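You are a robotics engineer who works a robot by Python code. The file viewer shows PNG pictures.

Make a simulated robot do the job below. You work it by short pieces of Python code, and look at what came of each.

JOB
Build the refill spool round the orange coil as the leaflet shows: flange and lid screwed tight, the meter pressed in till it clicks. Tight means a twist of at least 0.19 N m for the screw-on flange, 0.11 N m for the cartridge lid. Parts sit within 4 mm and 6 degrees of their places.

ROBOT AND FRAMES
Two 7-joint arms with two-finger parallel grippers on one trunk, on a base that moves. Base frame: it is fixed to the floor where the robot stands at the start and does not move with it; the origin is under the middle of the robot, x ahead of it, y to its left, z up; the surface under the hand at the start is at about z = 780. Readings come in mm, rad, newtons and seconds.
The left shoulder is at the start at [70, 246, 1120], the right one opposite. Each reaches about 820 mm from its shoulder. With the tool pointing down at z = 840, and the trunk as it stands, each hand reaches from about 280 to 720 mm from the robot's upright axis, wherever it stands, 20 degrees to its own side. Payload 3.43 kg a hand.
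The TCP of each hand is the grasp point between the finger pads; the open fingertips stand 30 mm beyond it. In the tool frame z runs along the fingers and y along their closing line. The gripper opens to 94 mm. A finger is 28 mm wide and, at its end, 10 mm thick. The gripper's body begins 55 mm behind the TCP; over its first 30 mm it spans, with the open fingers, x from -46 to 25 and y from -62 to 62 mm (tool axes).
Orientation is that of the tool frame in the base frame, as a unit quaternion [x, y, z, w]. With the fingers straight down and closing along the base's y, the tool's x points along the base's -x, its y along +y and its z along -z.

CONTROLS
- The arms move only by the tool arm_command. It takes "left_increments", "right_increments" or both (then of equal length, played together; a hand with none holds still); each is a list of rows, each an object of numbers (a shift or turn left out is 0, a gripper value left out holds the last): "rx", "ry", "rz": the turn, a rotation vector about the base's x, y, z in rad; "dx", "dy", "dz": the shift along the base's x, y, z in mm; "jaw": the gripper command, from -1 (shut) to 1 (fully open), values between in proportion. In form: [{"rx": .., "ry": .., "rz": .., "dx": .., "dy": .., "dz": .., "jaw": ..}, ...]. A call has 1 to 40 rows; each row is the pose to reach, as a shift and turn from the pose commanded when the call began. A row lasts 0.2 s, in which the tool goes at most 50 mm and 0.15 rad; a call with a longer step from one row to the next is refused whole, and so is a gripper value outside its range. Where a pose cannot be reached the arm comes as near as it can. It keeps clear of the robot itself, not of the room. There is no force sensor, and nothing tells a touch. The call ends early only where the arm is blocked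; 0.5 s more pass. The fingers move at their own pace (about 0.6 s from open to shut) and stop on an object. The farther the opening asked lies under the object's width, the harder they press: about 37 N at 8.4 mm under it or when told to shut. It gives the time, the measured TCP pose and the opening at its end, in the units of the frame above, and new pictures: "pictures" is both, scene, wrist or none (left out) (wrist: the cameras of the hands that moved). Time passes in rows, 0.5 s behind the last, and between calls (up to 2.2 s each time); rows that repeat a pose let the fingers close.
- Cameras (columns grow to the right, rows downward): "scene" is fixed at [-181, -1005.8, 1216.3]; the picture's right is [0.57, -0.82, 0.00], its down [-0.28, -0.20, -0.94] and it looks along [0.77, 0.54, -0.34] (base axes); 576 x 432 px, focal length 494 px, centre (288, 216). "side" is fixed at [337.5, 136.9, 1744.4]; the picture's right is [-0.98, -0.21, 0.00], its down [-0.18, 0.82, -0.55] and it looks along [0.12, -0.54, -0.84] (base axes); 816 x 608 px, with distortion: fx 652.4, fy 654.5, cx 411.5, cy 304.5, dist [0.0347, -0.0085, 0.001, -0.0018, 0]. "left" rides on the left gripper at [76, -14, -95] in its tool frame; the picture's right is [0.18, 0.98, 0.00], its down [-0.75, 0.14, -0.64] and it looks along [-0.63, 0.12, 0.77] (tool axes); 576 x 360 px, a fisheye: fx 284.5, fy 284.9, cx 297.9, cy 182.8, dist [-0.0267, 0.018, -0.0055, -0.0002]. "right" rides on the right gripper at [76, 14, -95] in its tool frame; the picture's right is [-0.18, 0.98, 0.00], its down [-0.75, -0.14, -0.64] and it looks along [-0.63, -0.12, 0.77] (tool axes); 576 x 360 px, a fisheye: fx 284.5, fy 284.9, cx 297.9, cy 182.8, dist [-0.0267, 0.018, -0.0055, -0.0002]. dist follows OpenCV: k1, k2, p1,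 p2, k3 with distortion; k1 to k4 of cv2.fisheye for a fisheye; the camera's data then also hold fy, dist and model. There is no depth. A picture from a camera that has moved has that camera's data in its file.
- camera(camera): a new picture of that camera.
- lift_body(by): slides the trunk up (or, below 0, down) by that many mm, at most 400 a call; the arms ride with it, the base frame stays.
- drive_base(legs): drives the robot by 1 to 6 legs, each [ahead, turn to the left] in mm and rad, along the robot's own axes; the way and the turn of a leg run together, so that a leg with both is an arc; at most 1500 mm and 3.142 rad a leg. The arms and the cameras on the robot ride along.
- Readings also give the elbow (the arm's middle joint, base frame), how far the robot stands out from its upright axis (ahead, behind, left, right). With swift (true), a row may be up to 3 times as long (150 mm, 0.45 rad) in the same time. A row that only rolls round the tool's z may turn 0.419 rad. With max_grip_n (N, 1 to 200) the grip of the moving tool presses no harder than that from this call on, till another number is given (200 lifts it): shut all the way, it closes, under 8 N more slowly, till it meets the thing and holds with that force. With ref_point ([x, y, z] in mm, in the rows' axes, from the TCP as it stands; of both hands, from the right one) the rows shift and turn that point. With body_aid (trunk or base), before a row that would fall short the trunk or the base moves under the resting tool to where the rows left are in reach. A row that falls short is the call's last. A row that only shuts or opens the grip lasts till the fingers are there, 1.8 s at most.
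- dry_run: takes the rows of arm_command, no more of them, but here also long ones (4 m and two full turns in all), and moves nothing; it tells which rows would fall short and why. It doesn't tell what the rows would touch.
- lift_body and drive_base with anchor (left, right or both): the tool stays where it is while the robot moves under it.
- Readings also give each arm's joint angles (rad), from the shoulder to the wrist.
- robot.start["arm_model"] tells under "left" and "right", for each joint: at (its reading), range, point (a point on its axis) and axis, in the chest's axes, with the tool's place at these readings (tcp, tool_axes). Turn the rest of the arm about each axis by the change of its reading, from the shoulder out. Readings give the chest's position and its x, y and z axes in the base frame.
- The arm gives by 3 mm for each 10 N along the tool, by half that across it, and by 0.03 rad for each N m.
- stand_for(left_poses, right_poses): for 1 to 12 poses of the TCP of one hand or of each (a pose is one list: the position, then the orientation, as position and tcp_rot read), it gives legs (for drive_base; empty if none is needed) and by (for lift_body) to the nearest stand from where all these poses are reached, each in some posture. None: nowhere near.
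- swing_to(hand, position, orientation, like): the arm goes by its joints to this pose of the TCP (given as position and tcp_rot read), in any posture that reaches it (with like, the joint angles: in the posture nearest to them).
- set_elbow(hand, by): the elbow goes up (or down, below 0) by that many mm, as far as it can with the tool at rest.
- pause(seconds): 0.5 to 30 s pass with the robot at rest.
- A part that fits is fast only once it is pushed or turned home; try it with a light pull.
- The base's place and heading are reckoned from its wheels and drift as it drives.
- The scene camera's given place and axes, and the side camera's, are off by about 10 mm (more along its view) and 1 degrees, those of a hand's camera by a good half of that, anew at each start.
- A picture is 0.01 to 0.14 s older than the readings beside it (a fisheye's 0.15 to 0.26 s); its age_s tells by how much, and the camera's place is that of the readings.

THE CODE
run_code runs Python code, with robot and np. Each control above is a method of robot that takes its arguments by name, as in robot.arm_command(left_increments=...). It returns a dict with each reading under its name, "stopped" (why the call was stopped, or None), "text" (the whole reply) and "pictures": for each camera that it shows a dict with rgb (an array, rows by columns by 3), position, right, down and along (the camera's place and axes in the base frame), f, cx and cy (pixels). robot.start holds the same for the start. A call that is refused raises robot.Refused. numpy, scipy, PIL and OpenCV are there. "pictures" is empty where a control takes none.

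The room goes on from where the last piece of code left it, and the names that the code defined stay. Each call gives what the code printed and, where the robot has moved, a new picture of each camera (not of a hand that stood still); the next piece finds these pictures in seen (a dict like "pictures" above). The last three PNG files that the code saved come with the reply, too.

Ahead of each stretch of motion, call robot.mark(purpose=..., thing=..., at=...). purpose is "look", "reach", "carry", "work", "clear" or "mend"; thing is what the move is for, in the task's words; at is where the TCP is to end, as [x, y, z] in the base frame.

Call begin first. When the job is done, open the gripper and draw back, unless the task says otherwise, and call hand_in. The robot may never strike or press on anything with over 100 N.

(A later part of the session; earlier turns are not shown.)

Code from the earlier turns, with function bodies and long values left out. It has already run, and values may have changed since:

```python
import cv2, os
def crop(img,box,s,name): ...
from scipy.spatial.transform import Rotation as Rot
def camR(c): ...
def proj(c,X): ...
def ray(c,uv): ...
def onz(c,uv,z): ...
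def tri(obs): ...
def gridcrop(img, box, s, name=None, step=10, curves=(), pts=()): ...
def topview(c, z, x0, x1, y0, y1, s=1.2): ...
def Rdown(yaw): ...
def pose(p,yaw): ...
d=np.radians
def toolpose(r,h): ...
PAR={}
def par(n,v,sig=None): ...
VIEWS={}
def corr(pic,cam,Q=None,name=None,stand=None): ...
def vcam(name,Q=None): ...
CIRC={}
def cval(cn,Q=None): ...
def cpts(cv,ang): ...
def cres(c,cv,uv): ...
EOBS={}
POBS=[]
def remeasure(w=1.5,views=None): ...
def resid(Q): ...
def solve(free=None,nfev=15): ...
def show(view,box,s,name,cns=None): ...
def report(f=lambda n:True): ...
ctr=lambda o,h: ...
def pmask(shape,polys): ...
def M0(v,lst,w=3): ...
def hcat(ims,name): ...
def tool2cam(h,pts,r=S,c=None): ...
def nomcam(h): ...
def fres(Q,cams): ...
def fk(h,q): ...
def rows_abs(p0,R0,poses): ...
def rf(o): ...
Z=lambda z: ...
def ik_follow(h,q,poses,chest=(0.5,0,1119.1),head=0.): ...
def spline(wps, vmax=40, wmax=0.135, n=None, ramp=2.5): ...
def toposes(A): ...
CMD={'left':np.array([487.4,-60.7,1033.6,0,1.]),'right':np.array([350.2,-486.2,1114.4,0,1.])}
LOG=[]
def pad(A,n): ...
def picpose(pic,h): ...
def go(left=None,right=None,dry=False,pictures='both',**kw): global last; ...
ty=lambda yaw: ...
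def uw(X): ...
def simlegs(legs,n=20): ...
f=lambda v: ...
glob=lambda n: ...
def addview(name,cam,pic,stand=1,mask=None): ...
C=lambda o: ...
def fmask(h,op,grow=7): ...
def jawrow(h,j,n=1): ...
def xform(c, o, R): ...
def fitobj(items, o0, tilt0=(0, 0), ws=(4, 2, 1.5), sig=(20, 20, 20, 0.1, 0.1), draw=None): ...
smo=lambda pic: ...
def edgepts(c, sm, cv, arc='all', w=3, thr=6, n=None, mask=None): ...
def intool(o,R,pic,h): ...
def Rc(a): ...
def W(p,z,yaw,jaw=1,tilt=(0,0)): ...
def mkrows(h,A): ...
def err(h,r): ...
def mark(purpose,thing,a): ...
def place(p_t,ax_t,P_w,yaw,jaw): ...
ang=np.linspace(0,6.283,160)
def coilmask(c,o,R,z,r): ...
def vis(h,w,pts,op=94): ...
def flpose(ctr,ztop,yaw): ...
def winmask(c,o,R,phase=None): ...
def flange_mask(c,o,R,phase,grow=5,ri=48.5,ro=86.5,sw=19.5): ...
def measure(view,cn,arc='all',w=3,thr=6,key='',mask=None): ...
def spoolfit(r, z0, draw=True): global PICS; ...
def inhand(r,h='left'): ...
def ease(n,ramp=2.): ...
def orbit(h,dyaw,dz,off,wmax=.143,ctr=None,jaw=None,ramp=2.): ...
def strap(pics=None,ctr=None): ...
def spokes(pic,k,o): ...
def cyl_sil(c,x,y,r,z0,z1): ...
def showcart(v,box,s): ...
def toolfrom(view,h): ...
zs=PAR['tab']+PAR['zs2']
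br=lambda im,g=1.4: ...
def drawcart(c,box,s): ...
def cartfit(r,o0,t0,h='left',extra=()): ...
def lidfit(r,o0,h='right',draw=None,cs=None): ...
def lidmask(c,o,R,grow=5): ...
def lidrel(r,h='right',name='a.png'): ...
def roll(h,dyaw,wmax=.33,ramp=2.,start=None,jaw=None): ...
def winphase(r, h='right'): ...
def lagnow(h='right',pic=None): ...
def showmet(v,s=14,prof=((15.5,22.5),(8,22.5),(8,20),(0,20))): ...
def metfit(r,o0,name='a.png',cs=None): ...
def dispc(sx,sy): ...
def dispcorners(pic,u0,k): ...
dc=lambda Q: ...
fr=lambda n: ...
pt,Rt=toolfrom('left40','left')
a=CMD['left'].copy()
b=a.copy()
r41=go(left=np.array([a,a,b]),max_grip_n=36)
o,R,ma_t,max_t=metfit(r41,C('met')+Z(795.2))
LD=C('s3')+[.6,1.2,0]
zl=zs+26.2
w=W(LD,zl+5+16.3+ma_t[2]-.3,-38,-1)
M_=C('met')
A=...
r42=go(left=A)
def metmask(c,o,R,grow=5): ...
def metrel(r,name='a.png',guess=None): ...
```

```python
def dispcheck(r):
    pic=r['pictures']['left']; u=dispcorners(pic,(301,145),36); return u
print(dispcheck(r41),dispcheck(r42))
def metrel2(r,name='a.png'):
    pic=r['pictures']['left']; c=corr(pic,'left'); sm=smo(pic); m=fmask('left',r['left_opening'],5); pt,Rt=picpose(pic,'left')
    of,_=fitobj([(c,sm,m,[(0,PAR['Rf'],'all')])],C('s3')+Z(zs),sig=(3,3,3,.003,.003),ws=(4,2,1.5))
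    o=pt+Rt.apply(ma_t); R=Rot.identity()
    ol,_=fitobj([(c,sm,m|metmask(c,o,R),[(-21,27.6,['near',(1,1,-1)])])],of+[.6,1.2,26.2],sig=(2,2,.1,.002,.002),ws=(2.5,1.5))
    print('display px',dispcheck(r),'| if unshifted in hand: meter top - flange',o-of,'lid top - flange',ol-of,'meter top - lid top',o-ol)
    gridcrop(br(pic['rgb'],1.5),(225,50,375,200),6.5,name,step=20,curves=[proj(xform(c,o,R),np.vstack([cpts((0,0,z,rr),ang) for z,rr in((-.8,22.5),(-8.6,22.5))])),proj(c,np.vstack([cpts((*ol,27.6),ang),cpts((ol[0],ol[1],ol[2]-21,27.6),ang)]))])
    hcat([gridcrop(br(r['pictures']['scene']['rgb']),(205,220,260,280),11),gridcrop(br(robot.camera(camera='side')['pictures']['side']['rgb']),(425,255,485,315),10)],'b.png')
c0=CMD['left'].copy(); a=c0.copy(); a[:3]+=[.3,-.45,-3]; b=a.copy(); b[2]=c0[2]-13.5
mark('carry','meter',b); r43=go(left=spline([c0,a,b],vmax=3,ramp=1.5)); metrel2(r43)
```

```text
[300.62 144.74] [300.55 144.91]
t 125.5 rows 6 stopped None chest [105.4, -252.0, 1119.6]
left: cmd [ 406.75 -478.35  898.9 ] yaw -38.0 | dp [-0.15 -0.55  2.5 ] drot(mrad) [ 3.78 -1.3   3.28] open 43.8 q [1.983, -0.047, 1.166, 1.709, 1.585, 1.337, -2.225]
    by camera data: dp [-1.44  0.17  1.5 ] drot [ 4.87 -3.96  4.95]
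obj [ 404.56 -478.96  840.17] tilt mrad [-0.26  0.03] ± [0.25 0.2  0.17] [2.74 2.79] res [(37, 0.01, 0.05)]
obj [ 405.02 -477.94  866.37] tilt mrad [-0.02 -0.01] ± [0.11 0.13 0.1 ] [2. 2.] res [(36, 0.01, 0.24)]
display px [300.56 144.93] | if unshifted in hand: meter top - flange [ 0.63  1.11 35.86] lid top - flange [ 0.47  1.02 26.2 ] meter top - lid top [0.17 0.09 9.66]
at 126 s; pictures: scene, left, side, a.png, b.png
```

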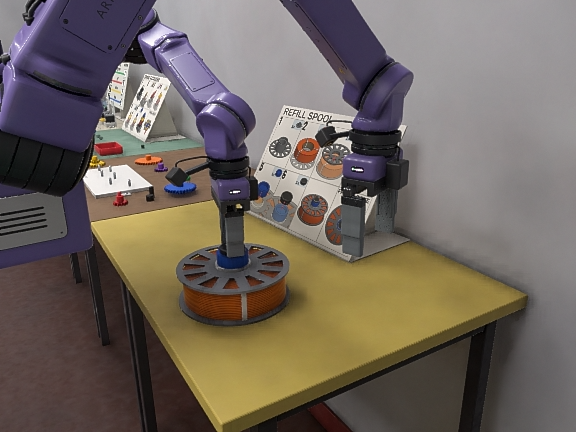

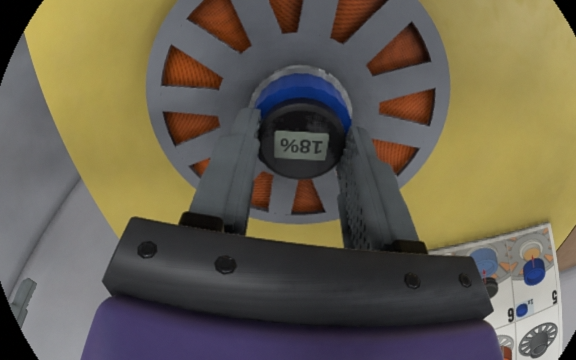

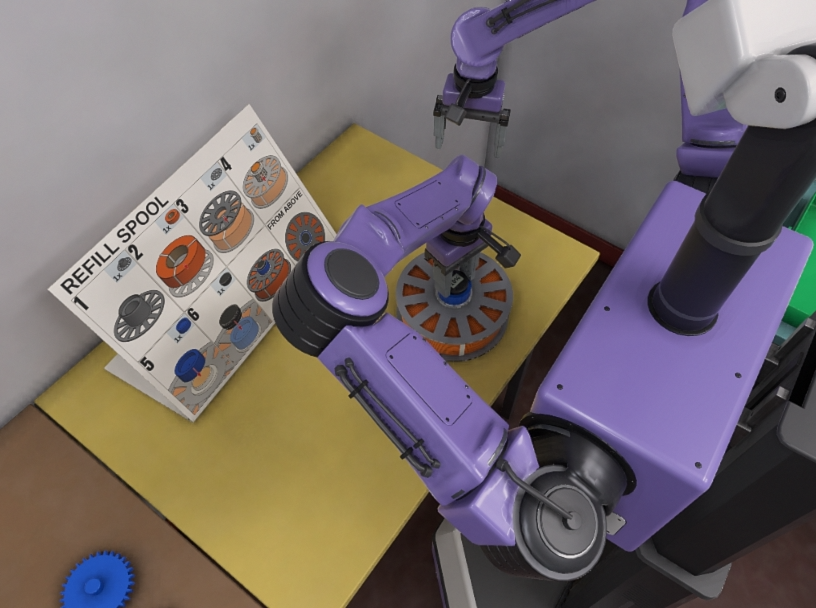

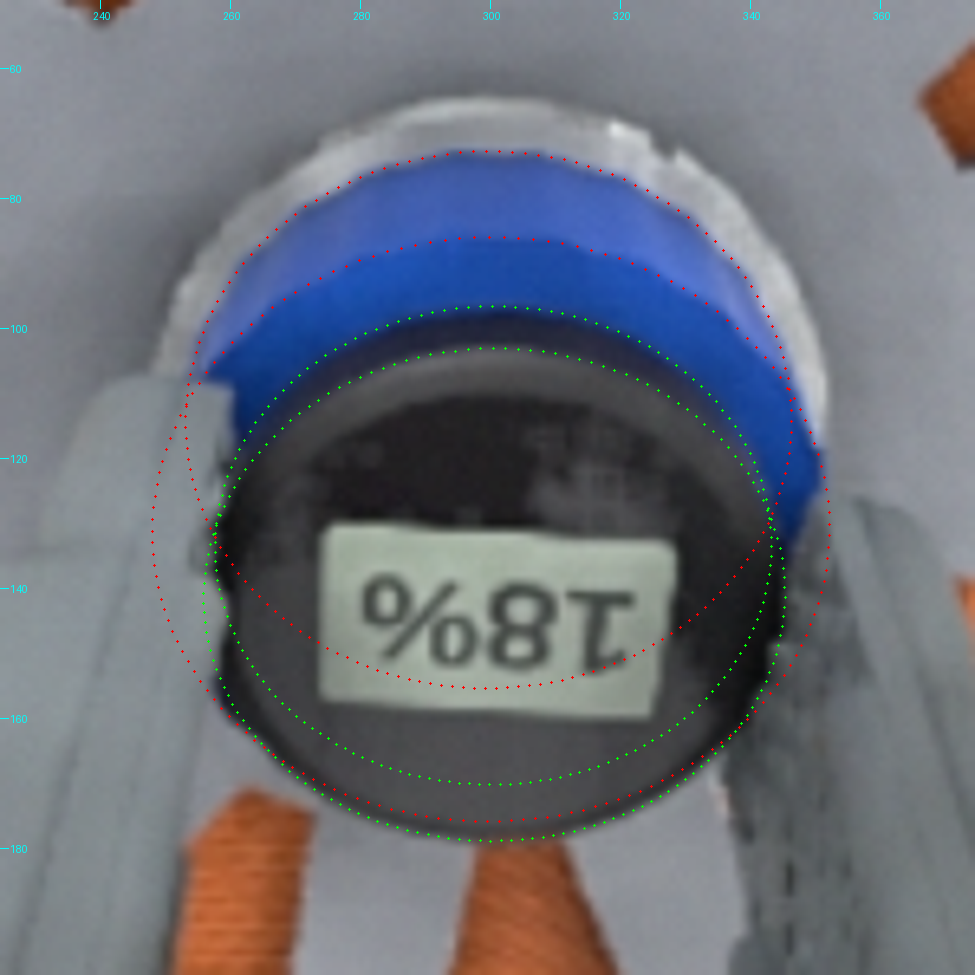

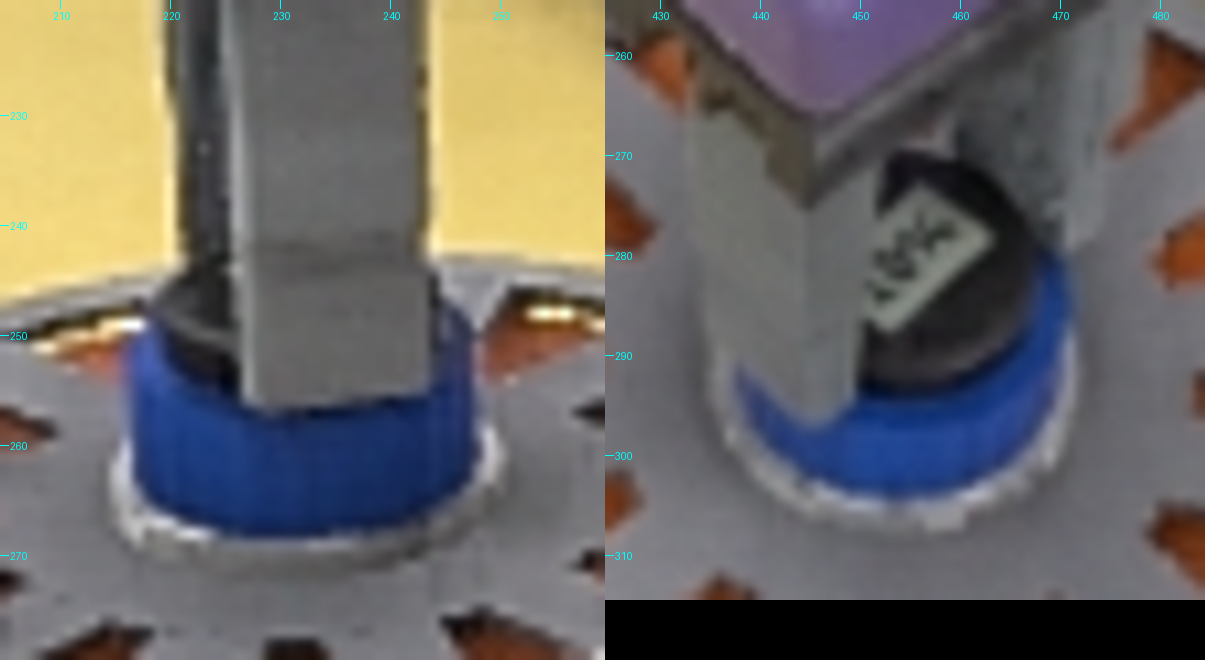

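```python
c0=CMD['left'].copy(); b=c0.copy(); b[2]-=8
mark('work','meter',b); r44=go(left=spline([c0,b],vmax=2.2,ramp=1.5)); metrel2(r44)
```

```text
t 126.7 rows 5 stopped None chest [103.0, -251.9, 1119.9]
left: cmd [ 406.75 -478.35  890.9 ] yaw -38.0 | dp [-0.25 -0.45 10.4 ] drot(mrad) [ 2.48 -5.09  5.17] open 43.8 q [1.979, -0.049, 1.164, 1.705, 1.581, 1.335, -2.225]
    by camera data: dp [-1.48  0.26  8.64] drot [ 1.64 -7.15  6.35]
obj [ 405.16 -479.13  840.04] tilt mrad [-0.48 -0.32] ± [0.25 0.2  0.17] [2.73 2.78] res [(37, -0.01, 0.06)]
obj [ 405.5  -478.06  866.24] tilt mrad [-0.01 -0.01] ± [0.11 0.12 0.1 ] [2. 2.] res [(36, 0.01, 0.21)]
display px [300.56 144.93] | if unshifted in hand: meter top - flange [ 0.06  1.29 35.12] lid top - flange [ 0.34  1.07 26.2 ] meter top - lid top [-0.28  0.22  8.92]
at 127 s; pictures: scene, side, a.png, b.png
```

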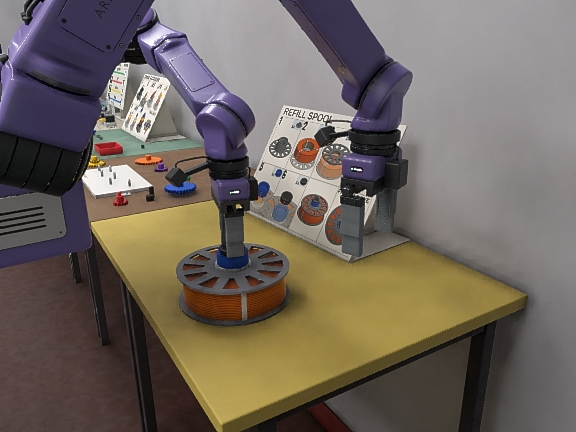

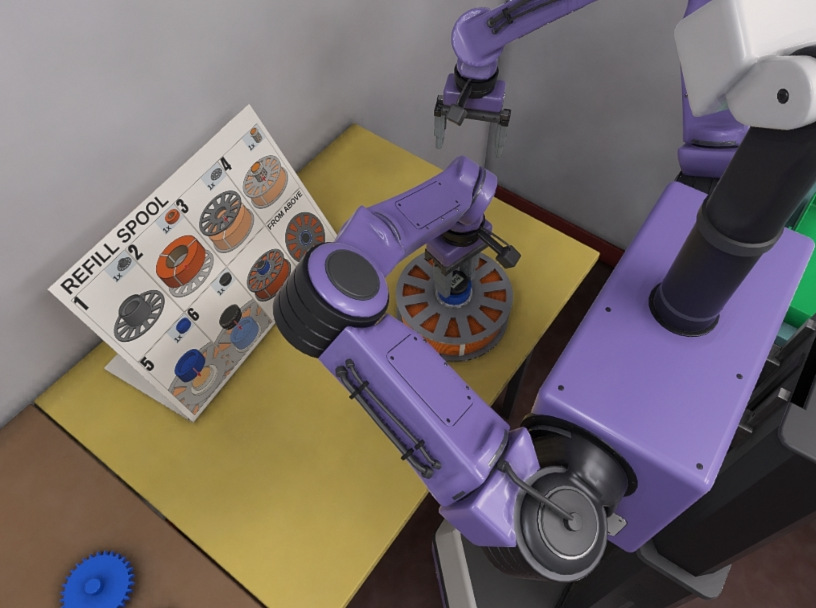

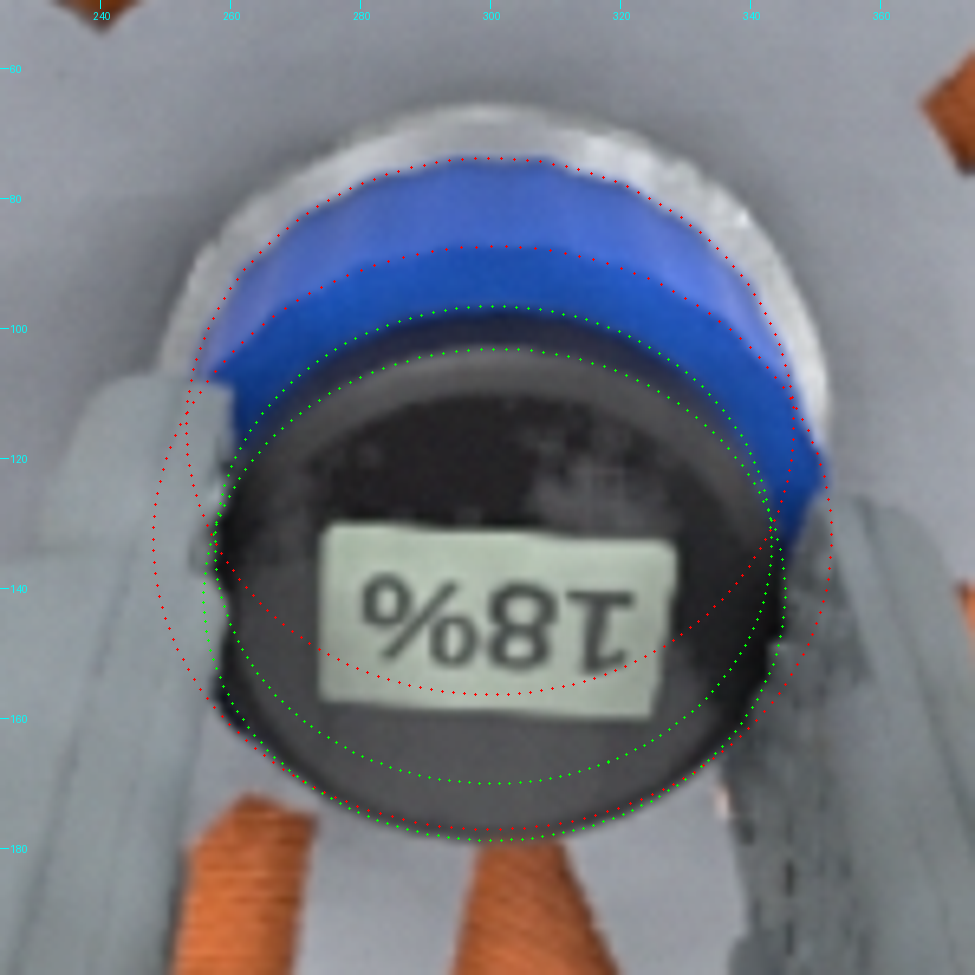

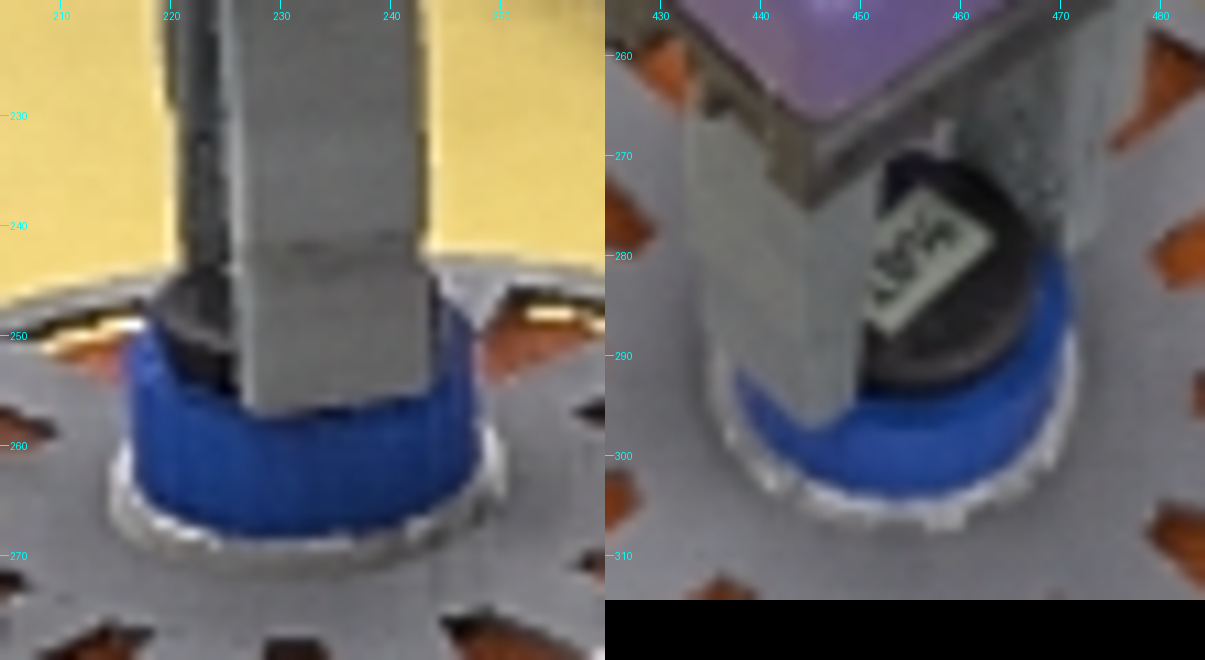

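```python
c0=CMD['left'].copy(); b=c0.copy(); b[2]-=4.5
mark('work','meter',b); r45=go(left=spline([c0,b],vmax=2,ramp=1)); metrel2(r45)
```

```text
t 127.5 rows 4 stopped None chest [102.4, -251.1, 1118.7]
left: cmd [ 406.75 -478.35  886.4 ] yaw -38.0 | dp [-0.35 -0.45 14.8 ] drot(mrad) [-0.06 -6.32  3.28] open 44.0 q [1.977, -0.047, 1.164, 1.705, 1.58, 1.333, -2.224]
    by camera data: dp [-1.19  0.98 13.61] drot [ 0.29 -8.94  4.13]
obj [ 405.56 -478.5   840.56] tilt mrad [-0.45 -0.26] ± [0.25 0.2  0.17] [2.73 2.78] res [(37, -0.01, 0.06)]
obj [ 405.83 -477.36  866.76] tilt mrad [-0.02 -0.01] ± [0.11 0.12 0.1 ] [2. 2.] res [(36, 0.0, 0.21)]
display px [300.54 144.94] | if unshifted in hand: meter top - flange [-0.    1.35 35.07] lid top - flange [ 0.27  1.14 26.2 ] meter top - lid top [-0.27  0.21  8.87]
at 128 s; pictures: scene, side, a.png, b.png
```

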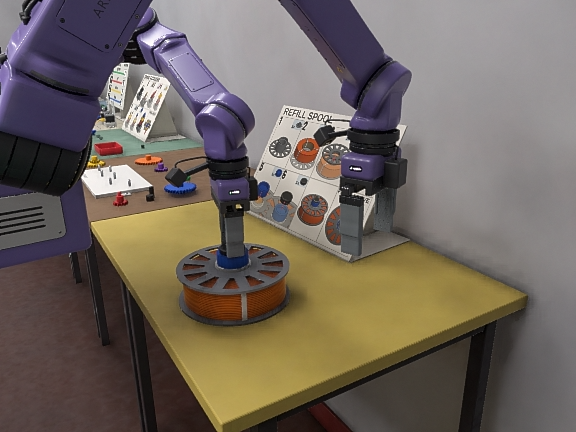

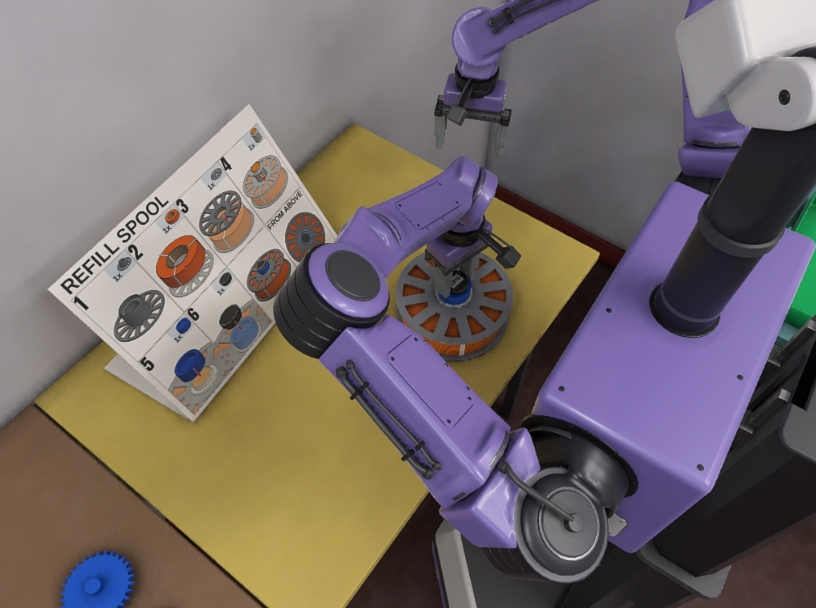

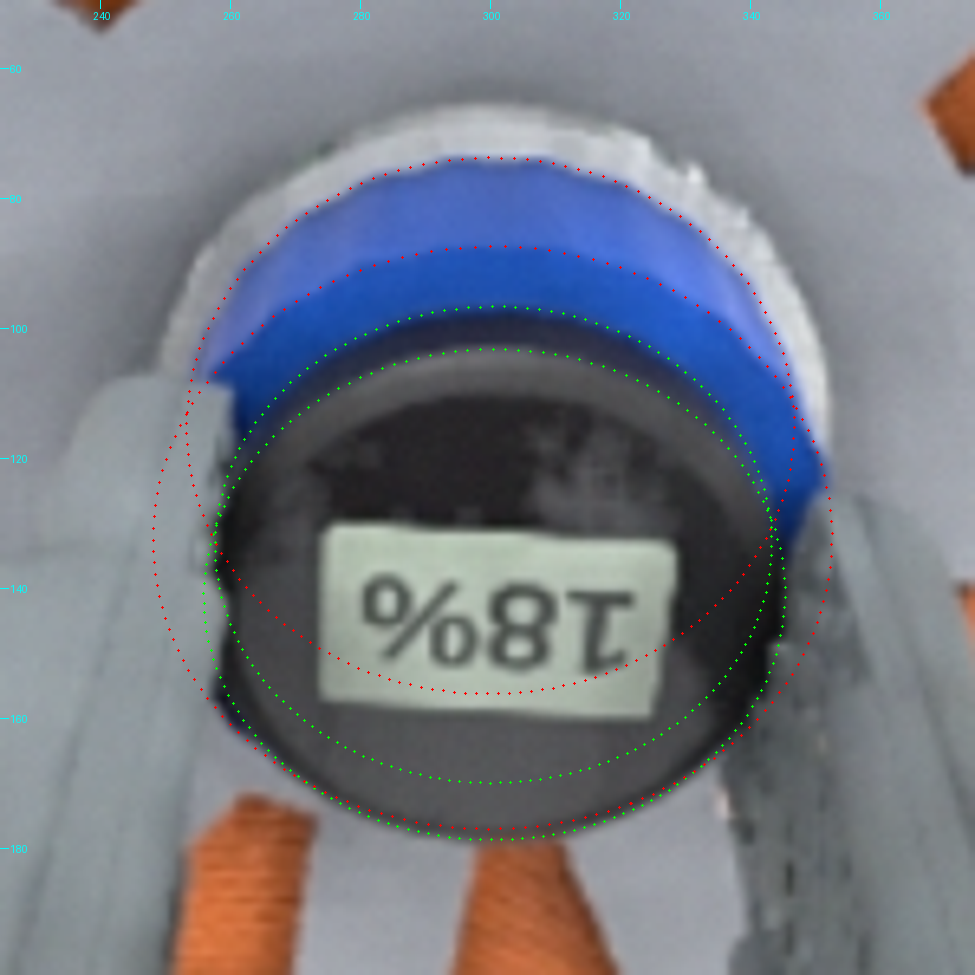

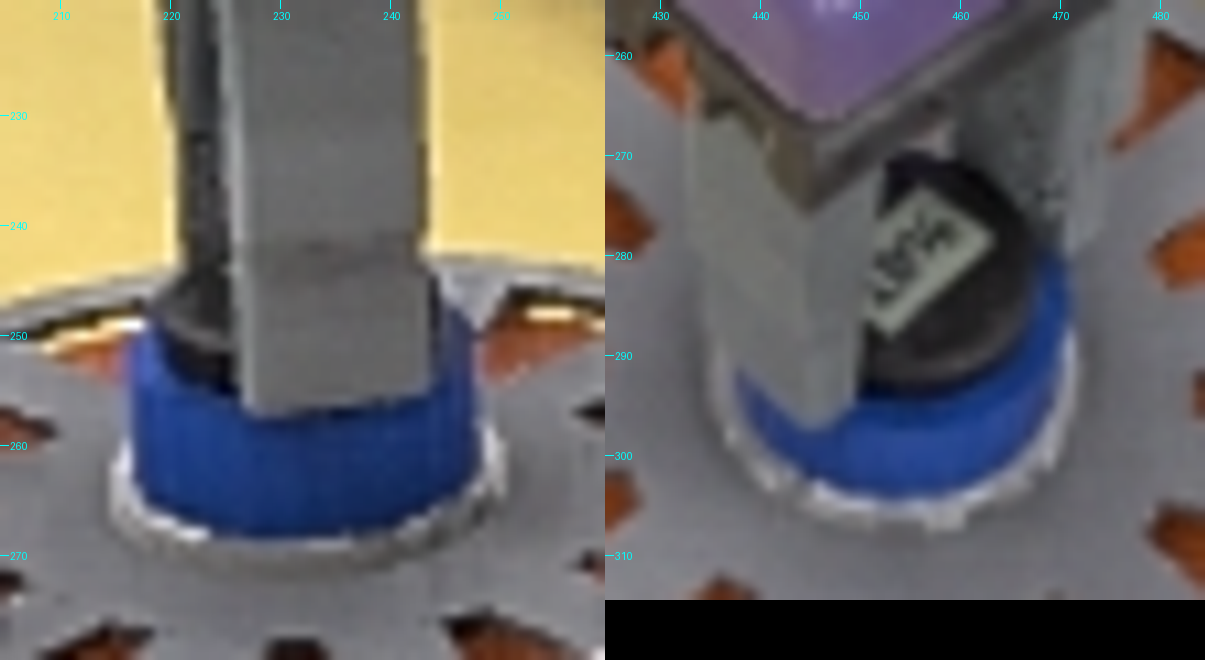

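```python
a=CMD['left'].copy(); b=a.copy(); b[2]=904.0
mark('work','meter',b)
r=go(left=spline([a,b],vmax=7,ramp=1.5),max_grip_n=36)
print(r['left_opening'])
metrel2(r)
```

```text
t 128.8 rows 4 stopped None chest [103.8, -252.3, 1119.5]
left: cmd [ 406.75 -478.35  904.  ] yaw -38.0 | dp [-0.45  0.35  1.  ] drot(mrad) [ 3.13 -3.19  1.39] open 43.7 q [1.988, -0.042, 1.173, 1.71, 1.587, 1.346, -2.231]
    by camera data: dp [-1.11 -0.43 -0.62] drot [ 4.66 -3.61  3.8 ]
43.7
obj [ 404.81 -479.29  841.11] tilt mrad [-0.35 -0.13] ± [0.25 0.2  0.17] [2.75 2.8 ] res [(37, -0.01, 0.06)]
obj [ 406.39 -478.82  867.32] tilt mrad [0.02 0.05] ± [0.11 0.13 0.1 ] [2. 2.] res [(36, -0.03, 0.15)]
display px [300.54 145.  ] | if unshifted in hand: meter top - flange [ 0.69  0.84 37.9 ] lid top - flange [ 1.58  0.47 26.21] meter top - lid top [-0.89  0.37 11.69]
at 129 s; pictures: scene, left, side, a.png, b.png
```

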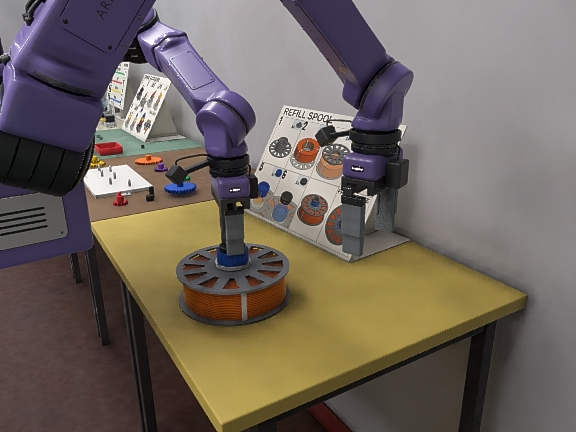

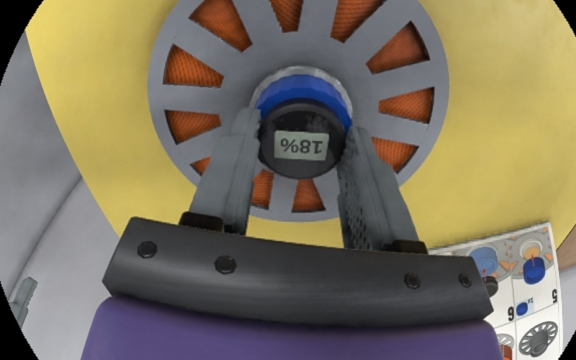

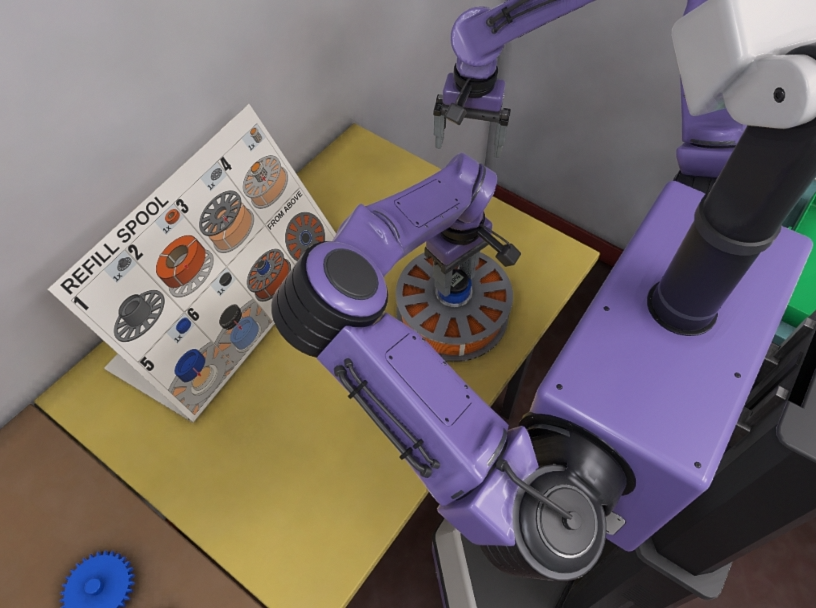

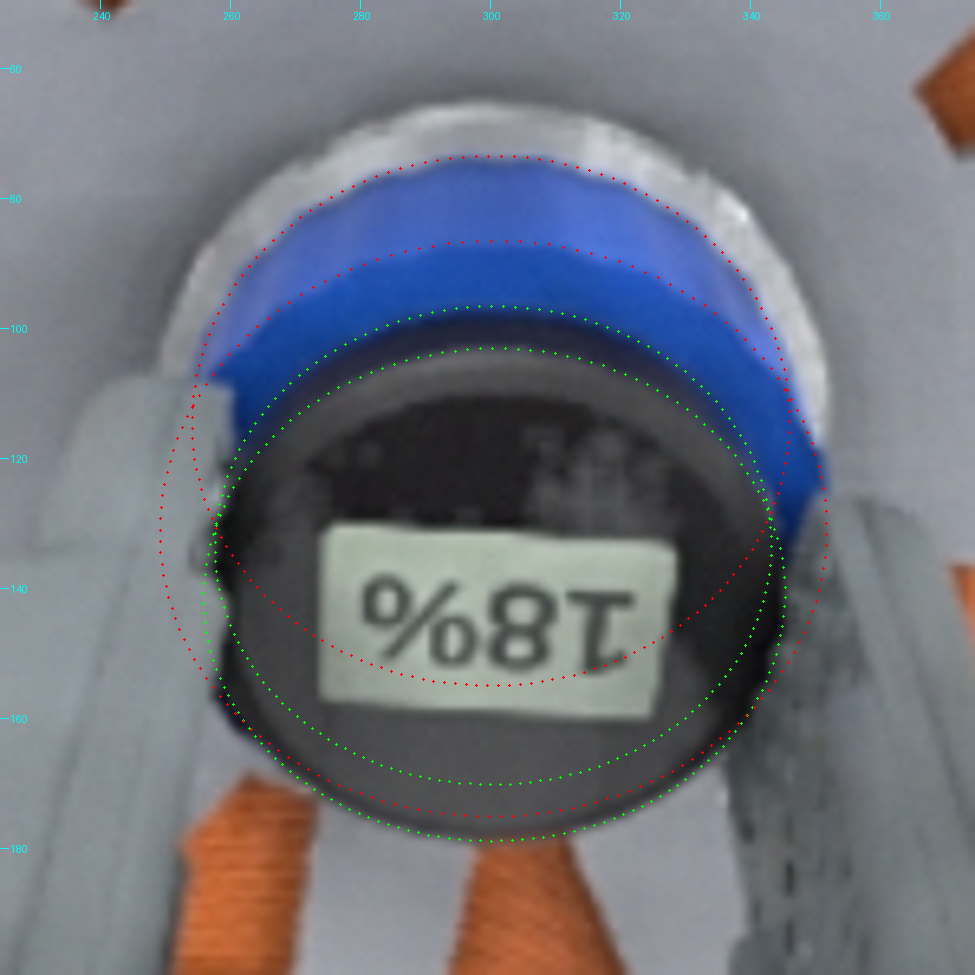

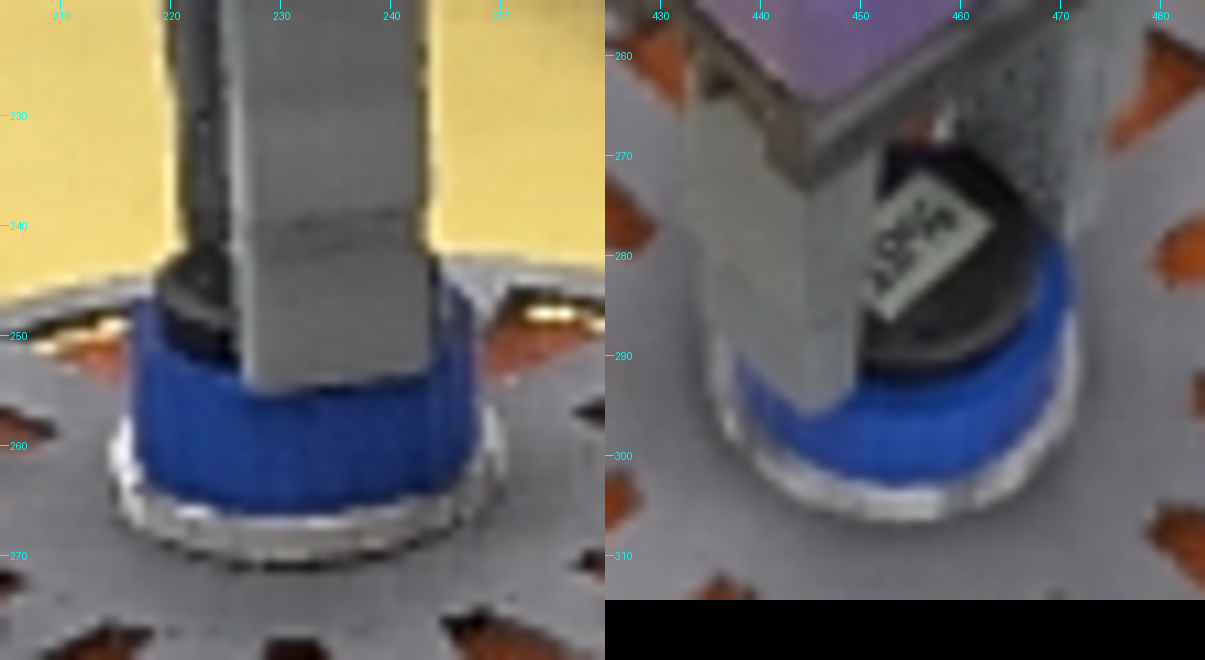

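```python
print(len(LOG))
for rr,cm in LOG[-6:]:
    print(rr['clock'], cm['left'][:3], list(rr['pictures'].keys()))
p_now=robot.camera(camera='left')['pictures']['left']
p_old=LOG[-2][0]['pictures']['left']
s_now=robot.camera(camera='scene')['pictures']['scene']
s_old=LOG[-2][0]['pictures']['scene']
hcat([gridcrop(br(p_old['rgb'],1.5),(240,50,360,190),5,step=20),gridcrop(br(p_now['rgb'],1.5),(240,50,360,190),5,step=20)],'a.png')
hcat([gridcrop(br(s_old['rgb']),(205,230,260,280),11),gridcrop(br(s_now['rgb']),(205,230,260,280),11)],'b.png')
np.set_printoptions(linewidth=220)
for nm,p in(('old',p_old),('now',p_now)):
    im=p['rgb'].astype(float)[58:112,296:305].mean(1)
    print(nm,'B-R',np.round(im[:,2]-im[:,0]).astype(int))
    print(nm,'G  ',np.round(im[:,1]).astype(int))
```

```text
46
121.0 [ 599.71 -411.27  820.3 ] ['scene', 'left']
123.9 [ 406.45 -477.9   912.4 ] ['scene', 'left']
125.5 [ 406.75 -478.35  898.9 ] ['scene', 'left']
126.7 [ 406.75 -478.35  890.9 ] ['scene', 'left']
127.5 [ 406.75 -478.35  886.4 ] ['scene', 'left']
128.8 [ 406.75 -478.35  904.  ] ['scene', 'left']
old B-R [ 9  9  9  8  7  7  7  5  4  4  6  6  6  6  8 18 35 54 65 70 72 74 76 77 79 80 82 83 86 90 96 99 99 98 97 97 96 93 82 59 35 20 15 14 13  9  5  2  2  2  1  1  1  1]
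old G   [ 85  85  83  80  75  73  73  78  99 114 120 127 128 126 127 125  88  62  58  61  62  62  63  62  63  62  63  63  63  61  52  49  49  49  48  48  47  47  47  36  24  22  23  24  26  46  62  64  58  51  50  45  36  25]
now B-R [ 7  7  7  7  6  5  5  4  3  3  4  6  6  7  9 19 37 55 65 69 72 73 74 76 78 80 82 84 86 88 92 93 93 93 93 93 93 90 80 60 38 22 16 15 13 10  6  3  1  1  1  1  1  1]
now G   [ 78  75  73  69  65  62  60  72  96 110 105  96  95  94  94  92  67  52  53  55  57  57  58  57  57  58  58  59  59  56  48  45  47  46  45  45  45  45  45  34  23  19  21  22  24  40  55  59  52  46  45  43  35  22]
at 129 s; pictures: a.png, b.png
```

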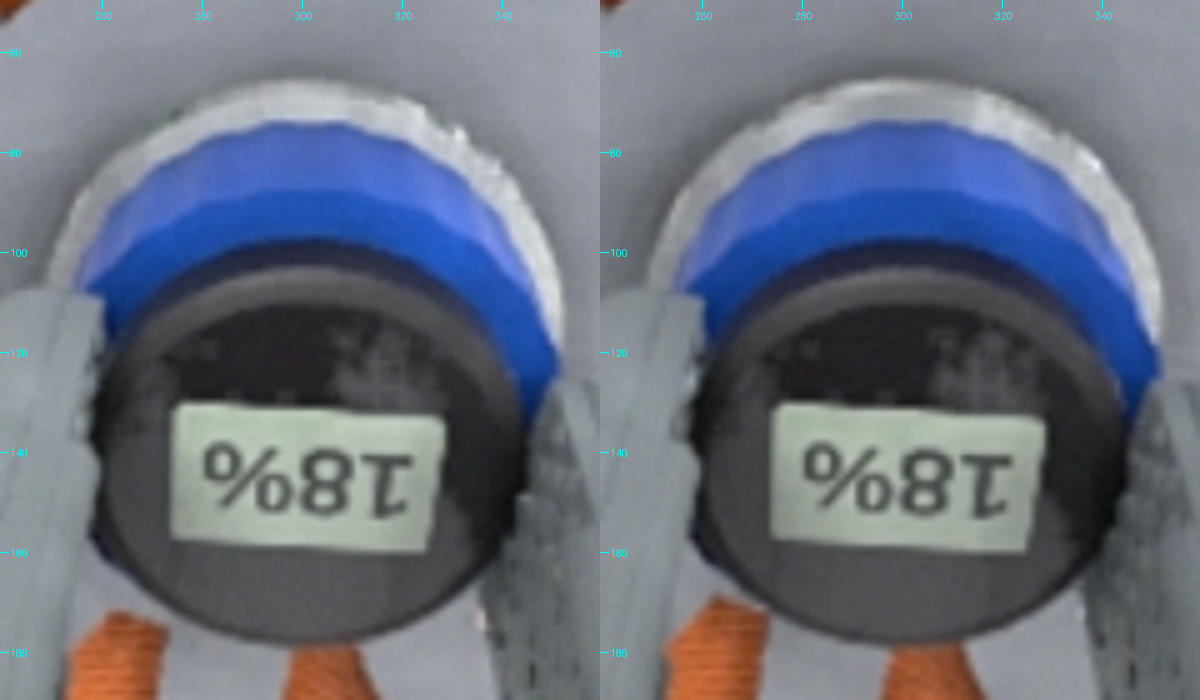

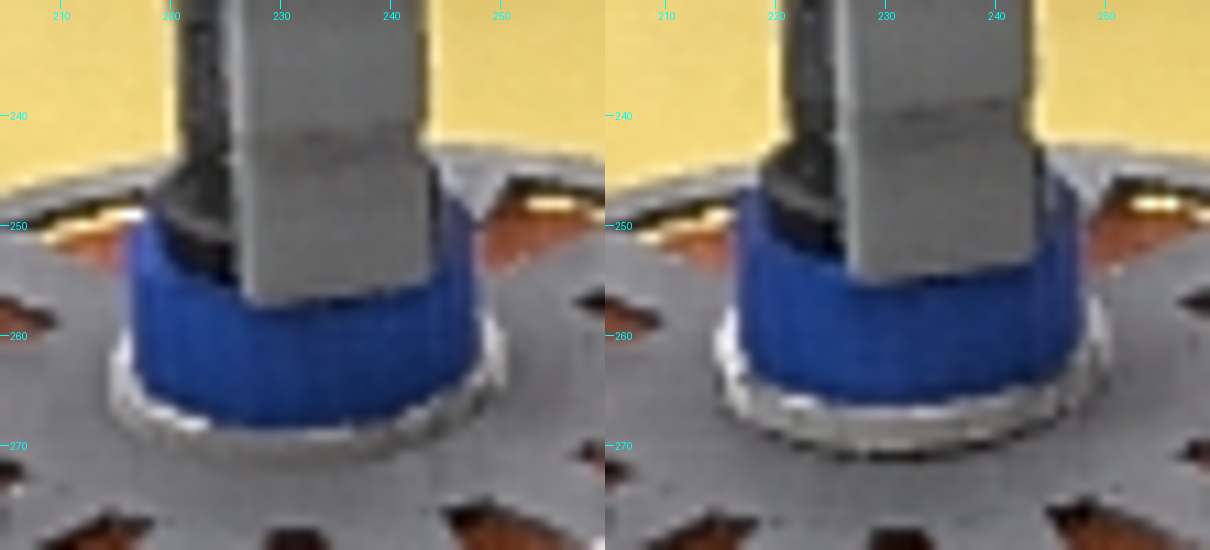

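```python
a=CMD['left'].copy(); b=a.copy(); b[2]=899.3
mark('work','meter',b)
r1=go(left=spline([a,b],vmax=3,ramp=1.),max_grip_n=36)
metrel2(r1)
a=CMD['left'].copy()
o=a.copy(); o[4]=0.6
u=o.copy(); u[2]=925; u[4]=1
v=W((435,-440),955,-38,1)
e=W((500,-340),960,-38,1)
rows=np.vstack([[o],spline([o,u,v,e],vmax=35,ramp=2.5)])
go(left=rows,dry=True)
mark('clear','meter',e)
r=go(left=rows)
```

```text
t 129.6 rows 3 stopped None chest [104.0, -252.6, 1119.7]
left: cmd [ 406.75 -478.35  899.3 ] yaw -38.0 | dp [ 0.05 -0.55  1.6 ] drot(mrad) [ 3.13 -3.19  1.39] open 43.7 q [1.981, -0.044, 1.168, 1.71, 1.58, 1.337, -2.225]
    by camera data: dp [-0.9   0.76  1.02] drot [ 2.14 -5.69  4.13]
obj [ 405.13 -478.23  839.99] tilt mrad [-0.48 -0.02] ± [0.25 0.2  0.17] [2.74 2.79] res [(37, 0.03, 0.07)]
obj [ 406.2  -477.54  866.19] tilt mrad [-0.02  0.01] ± [0.11 0.13 0.1 ] [2. 2.] res [(36, -0.02, 0.18)]
display px [300.53 145.  ] | if unshifted in hand: meter top - flange [ 0.63  0.9  35.95] lid top - flange [ 1.06  0.68 26.2 ] meter top - lid top [-0.43  0.22  9.75]
dry 10 rows: every row is in reach
t 132.3 rows 10 stopped None chest [105.7, -252.8, 1119.4]
left: cmd [ 500. -340.  960.] yaw -38.0 | dp [ 0.   2.7 -0.1] drot(mrad) [ 0.59 -4.43  1.39] open 93.9 q [2.182, 0.503, 1.068, 2.042, 1.58, 1.419, -2.512]
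    by camera data: dp [-0.75  0.85 -0.17] drot [ 1.69 -4.22  2.42]
at 132 s; pictures: scene, left, side, a.png, b.png
```

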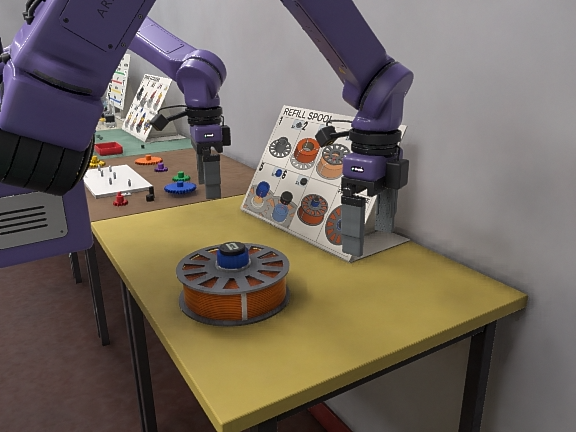

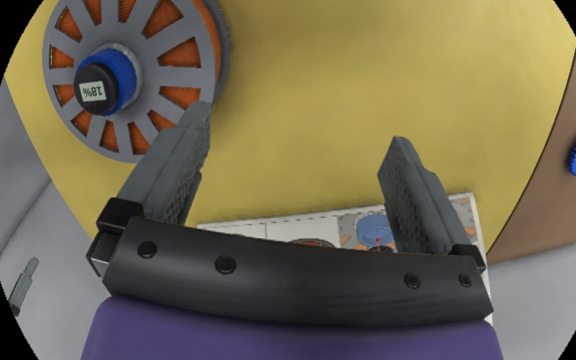

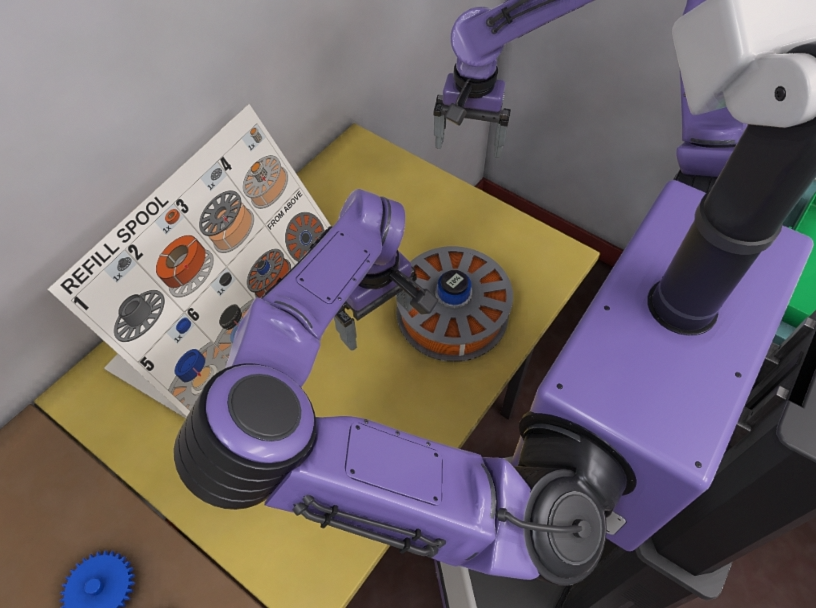

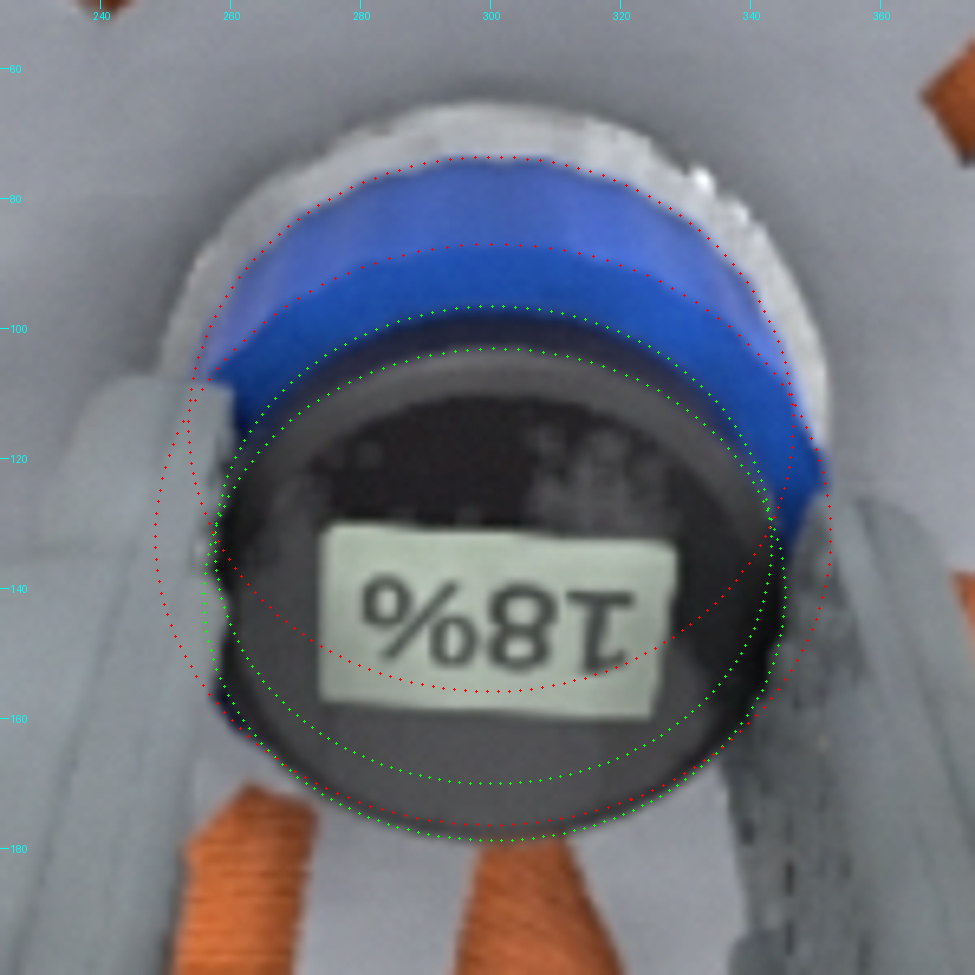

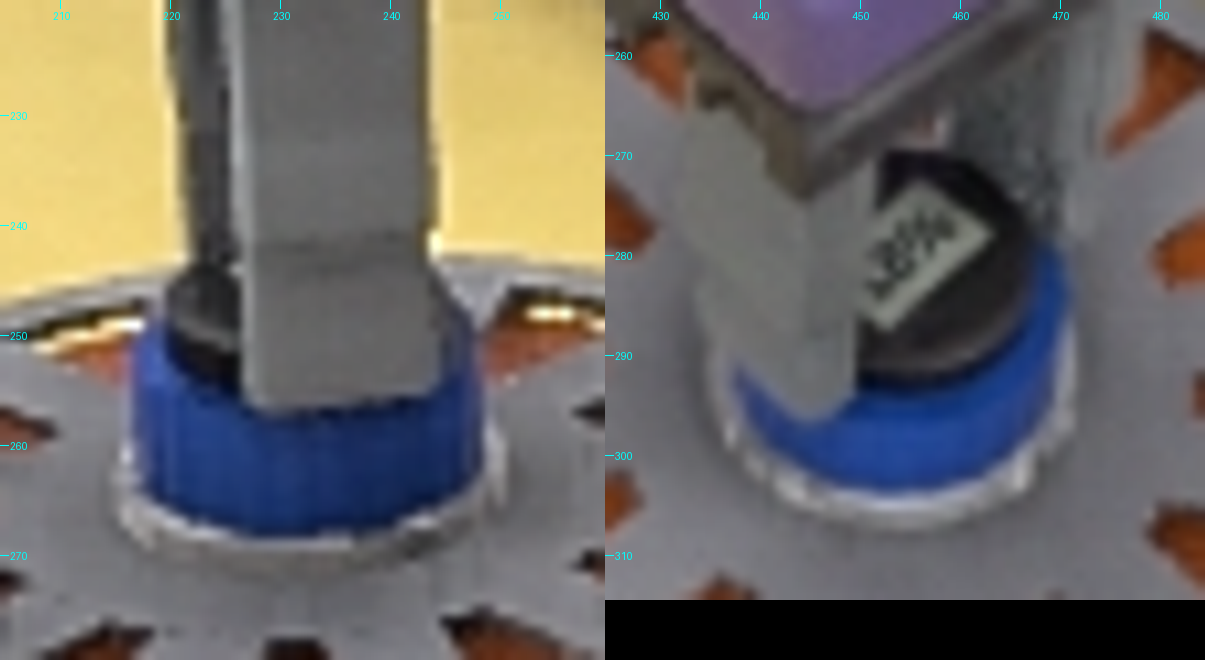

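```python
def avg(cam,n=6):
    return np.clip(np.mean([robot.camera(camera=cam)['pictures'][cam]['rgb'].astype(float) for _ in range(n)],0),0,255).astype(np.uint8)
S=avg('scene'); D=avg('side'); L=avg('left')
hcat([gridcrop(br(S),(170,230,300,335),6),gridcrop(br(S),(210,235,256,277),15)],'a.png')
hcat([gridcrop(br(L,1.4),(60,30,160,130),7),gridcrop(br(D),(390,235,525,370),5)],'b.png')
hcat([gridcrop(br(S),(235,160,360,255),7)],'c.png')
```

```text
at 132 s; pictures: a.png, b.png, c.png
```

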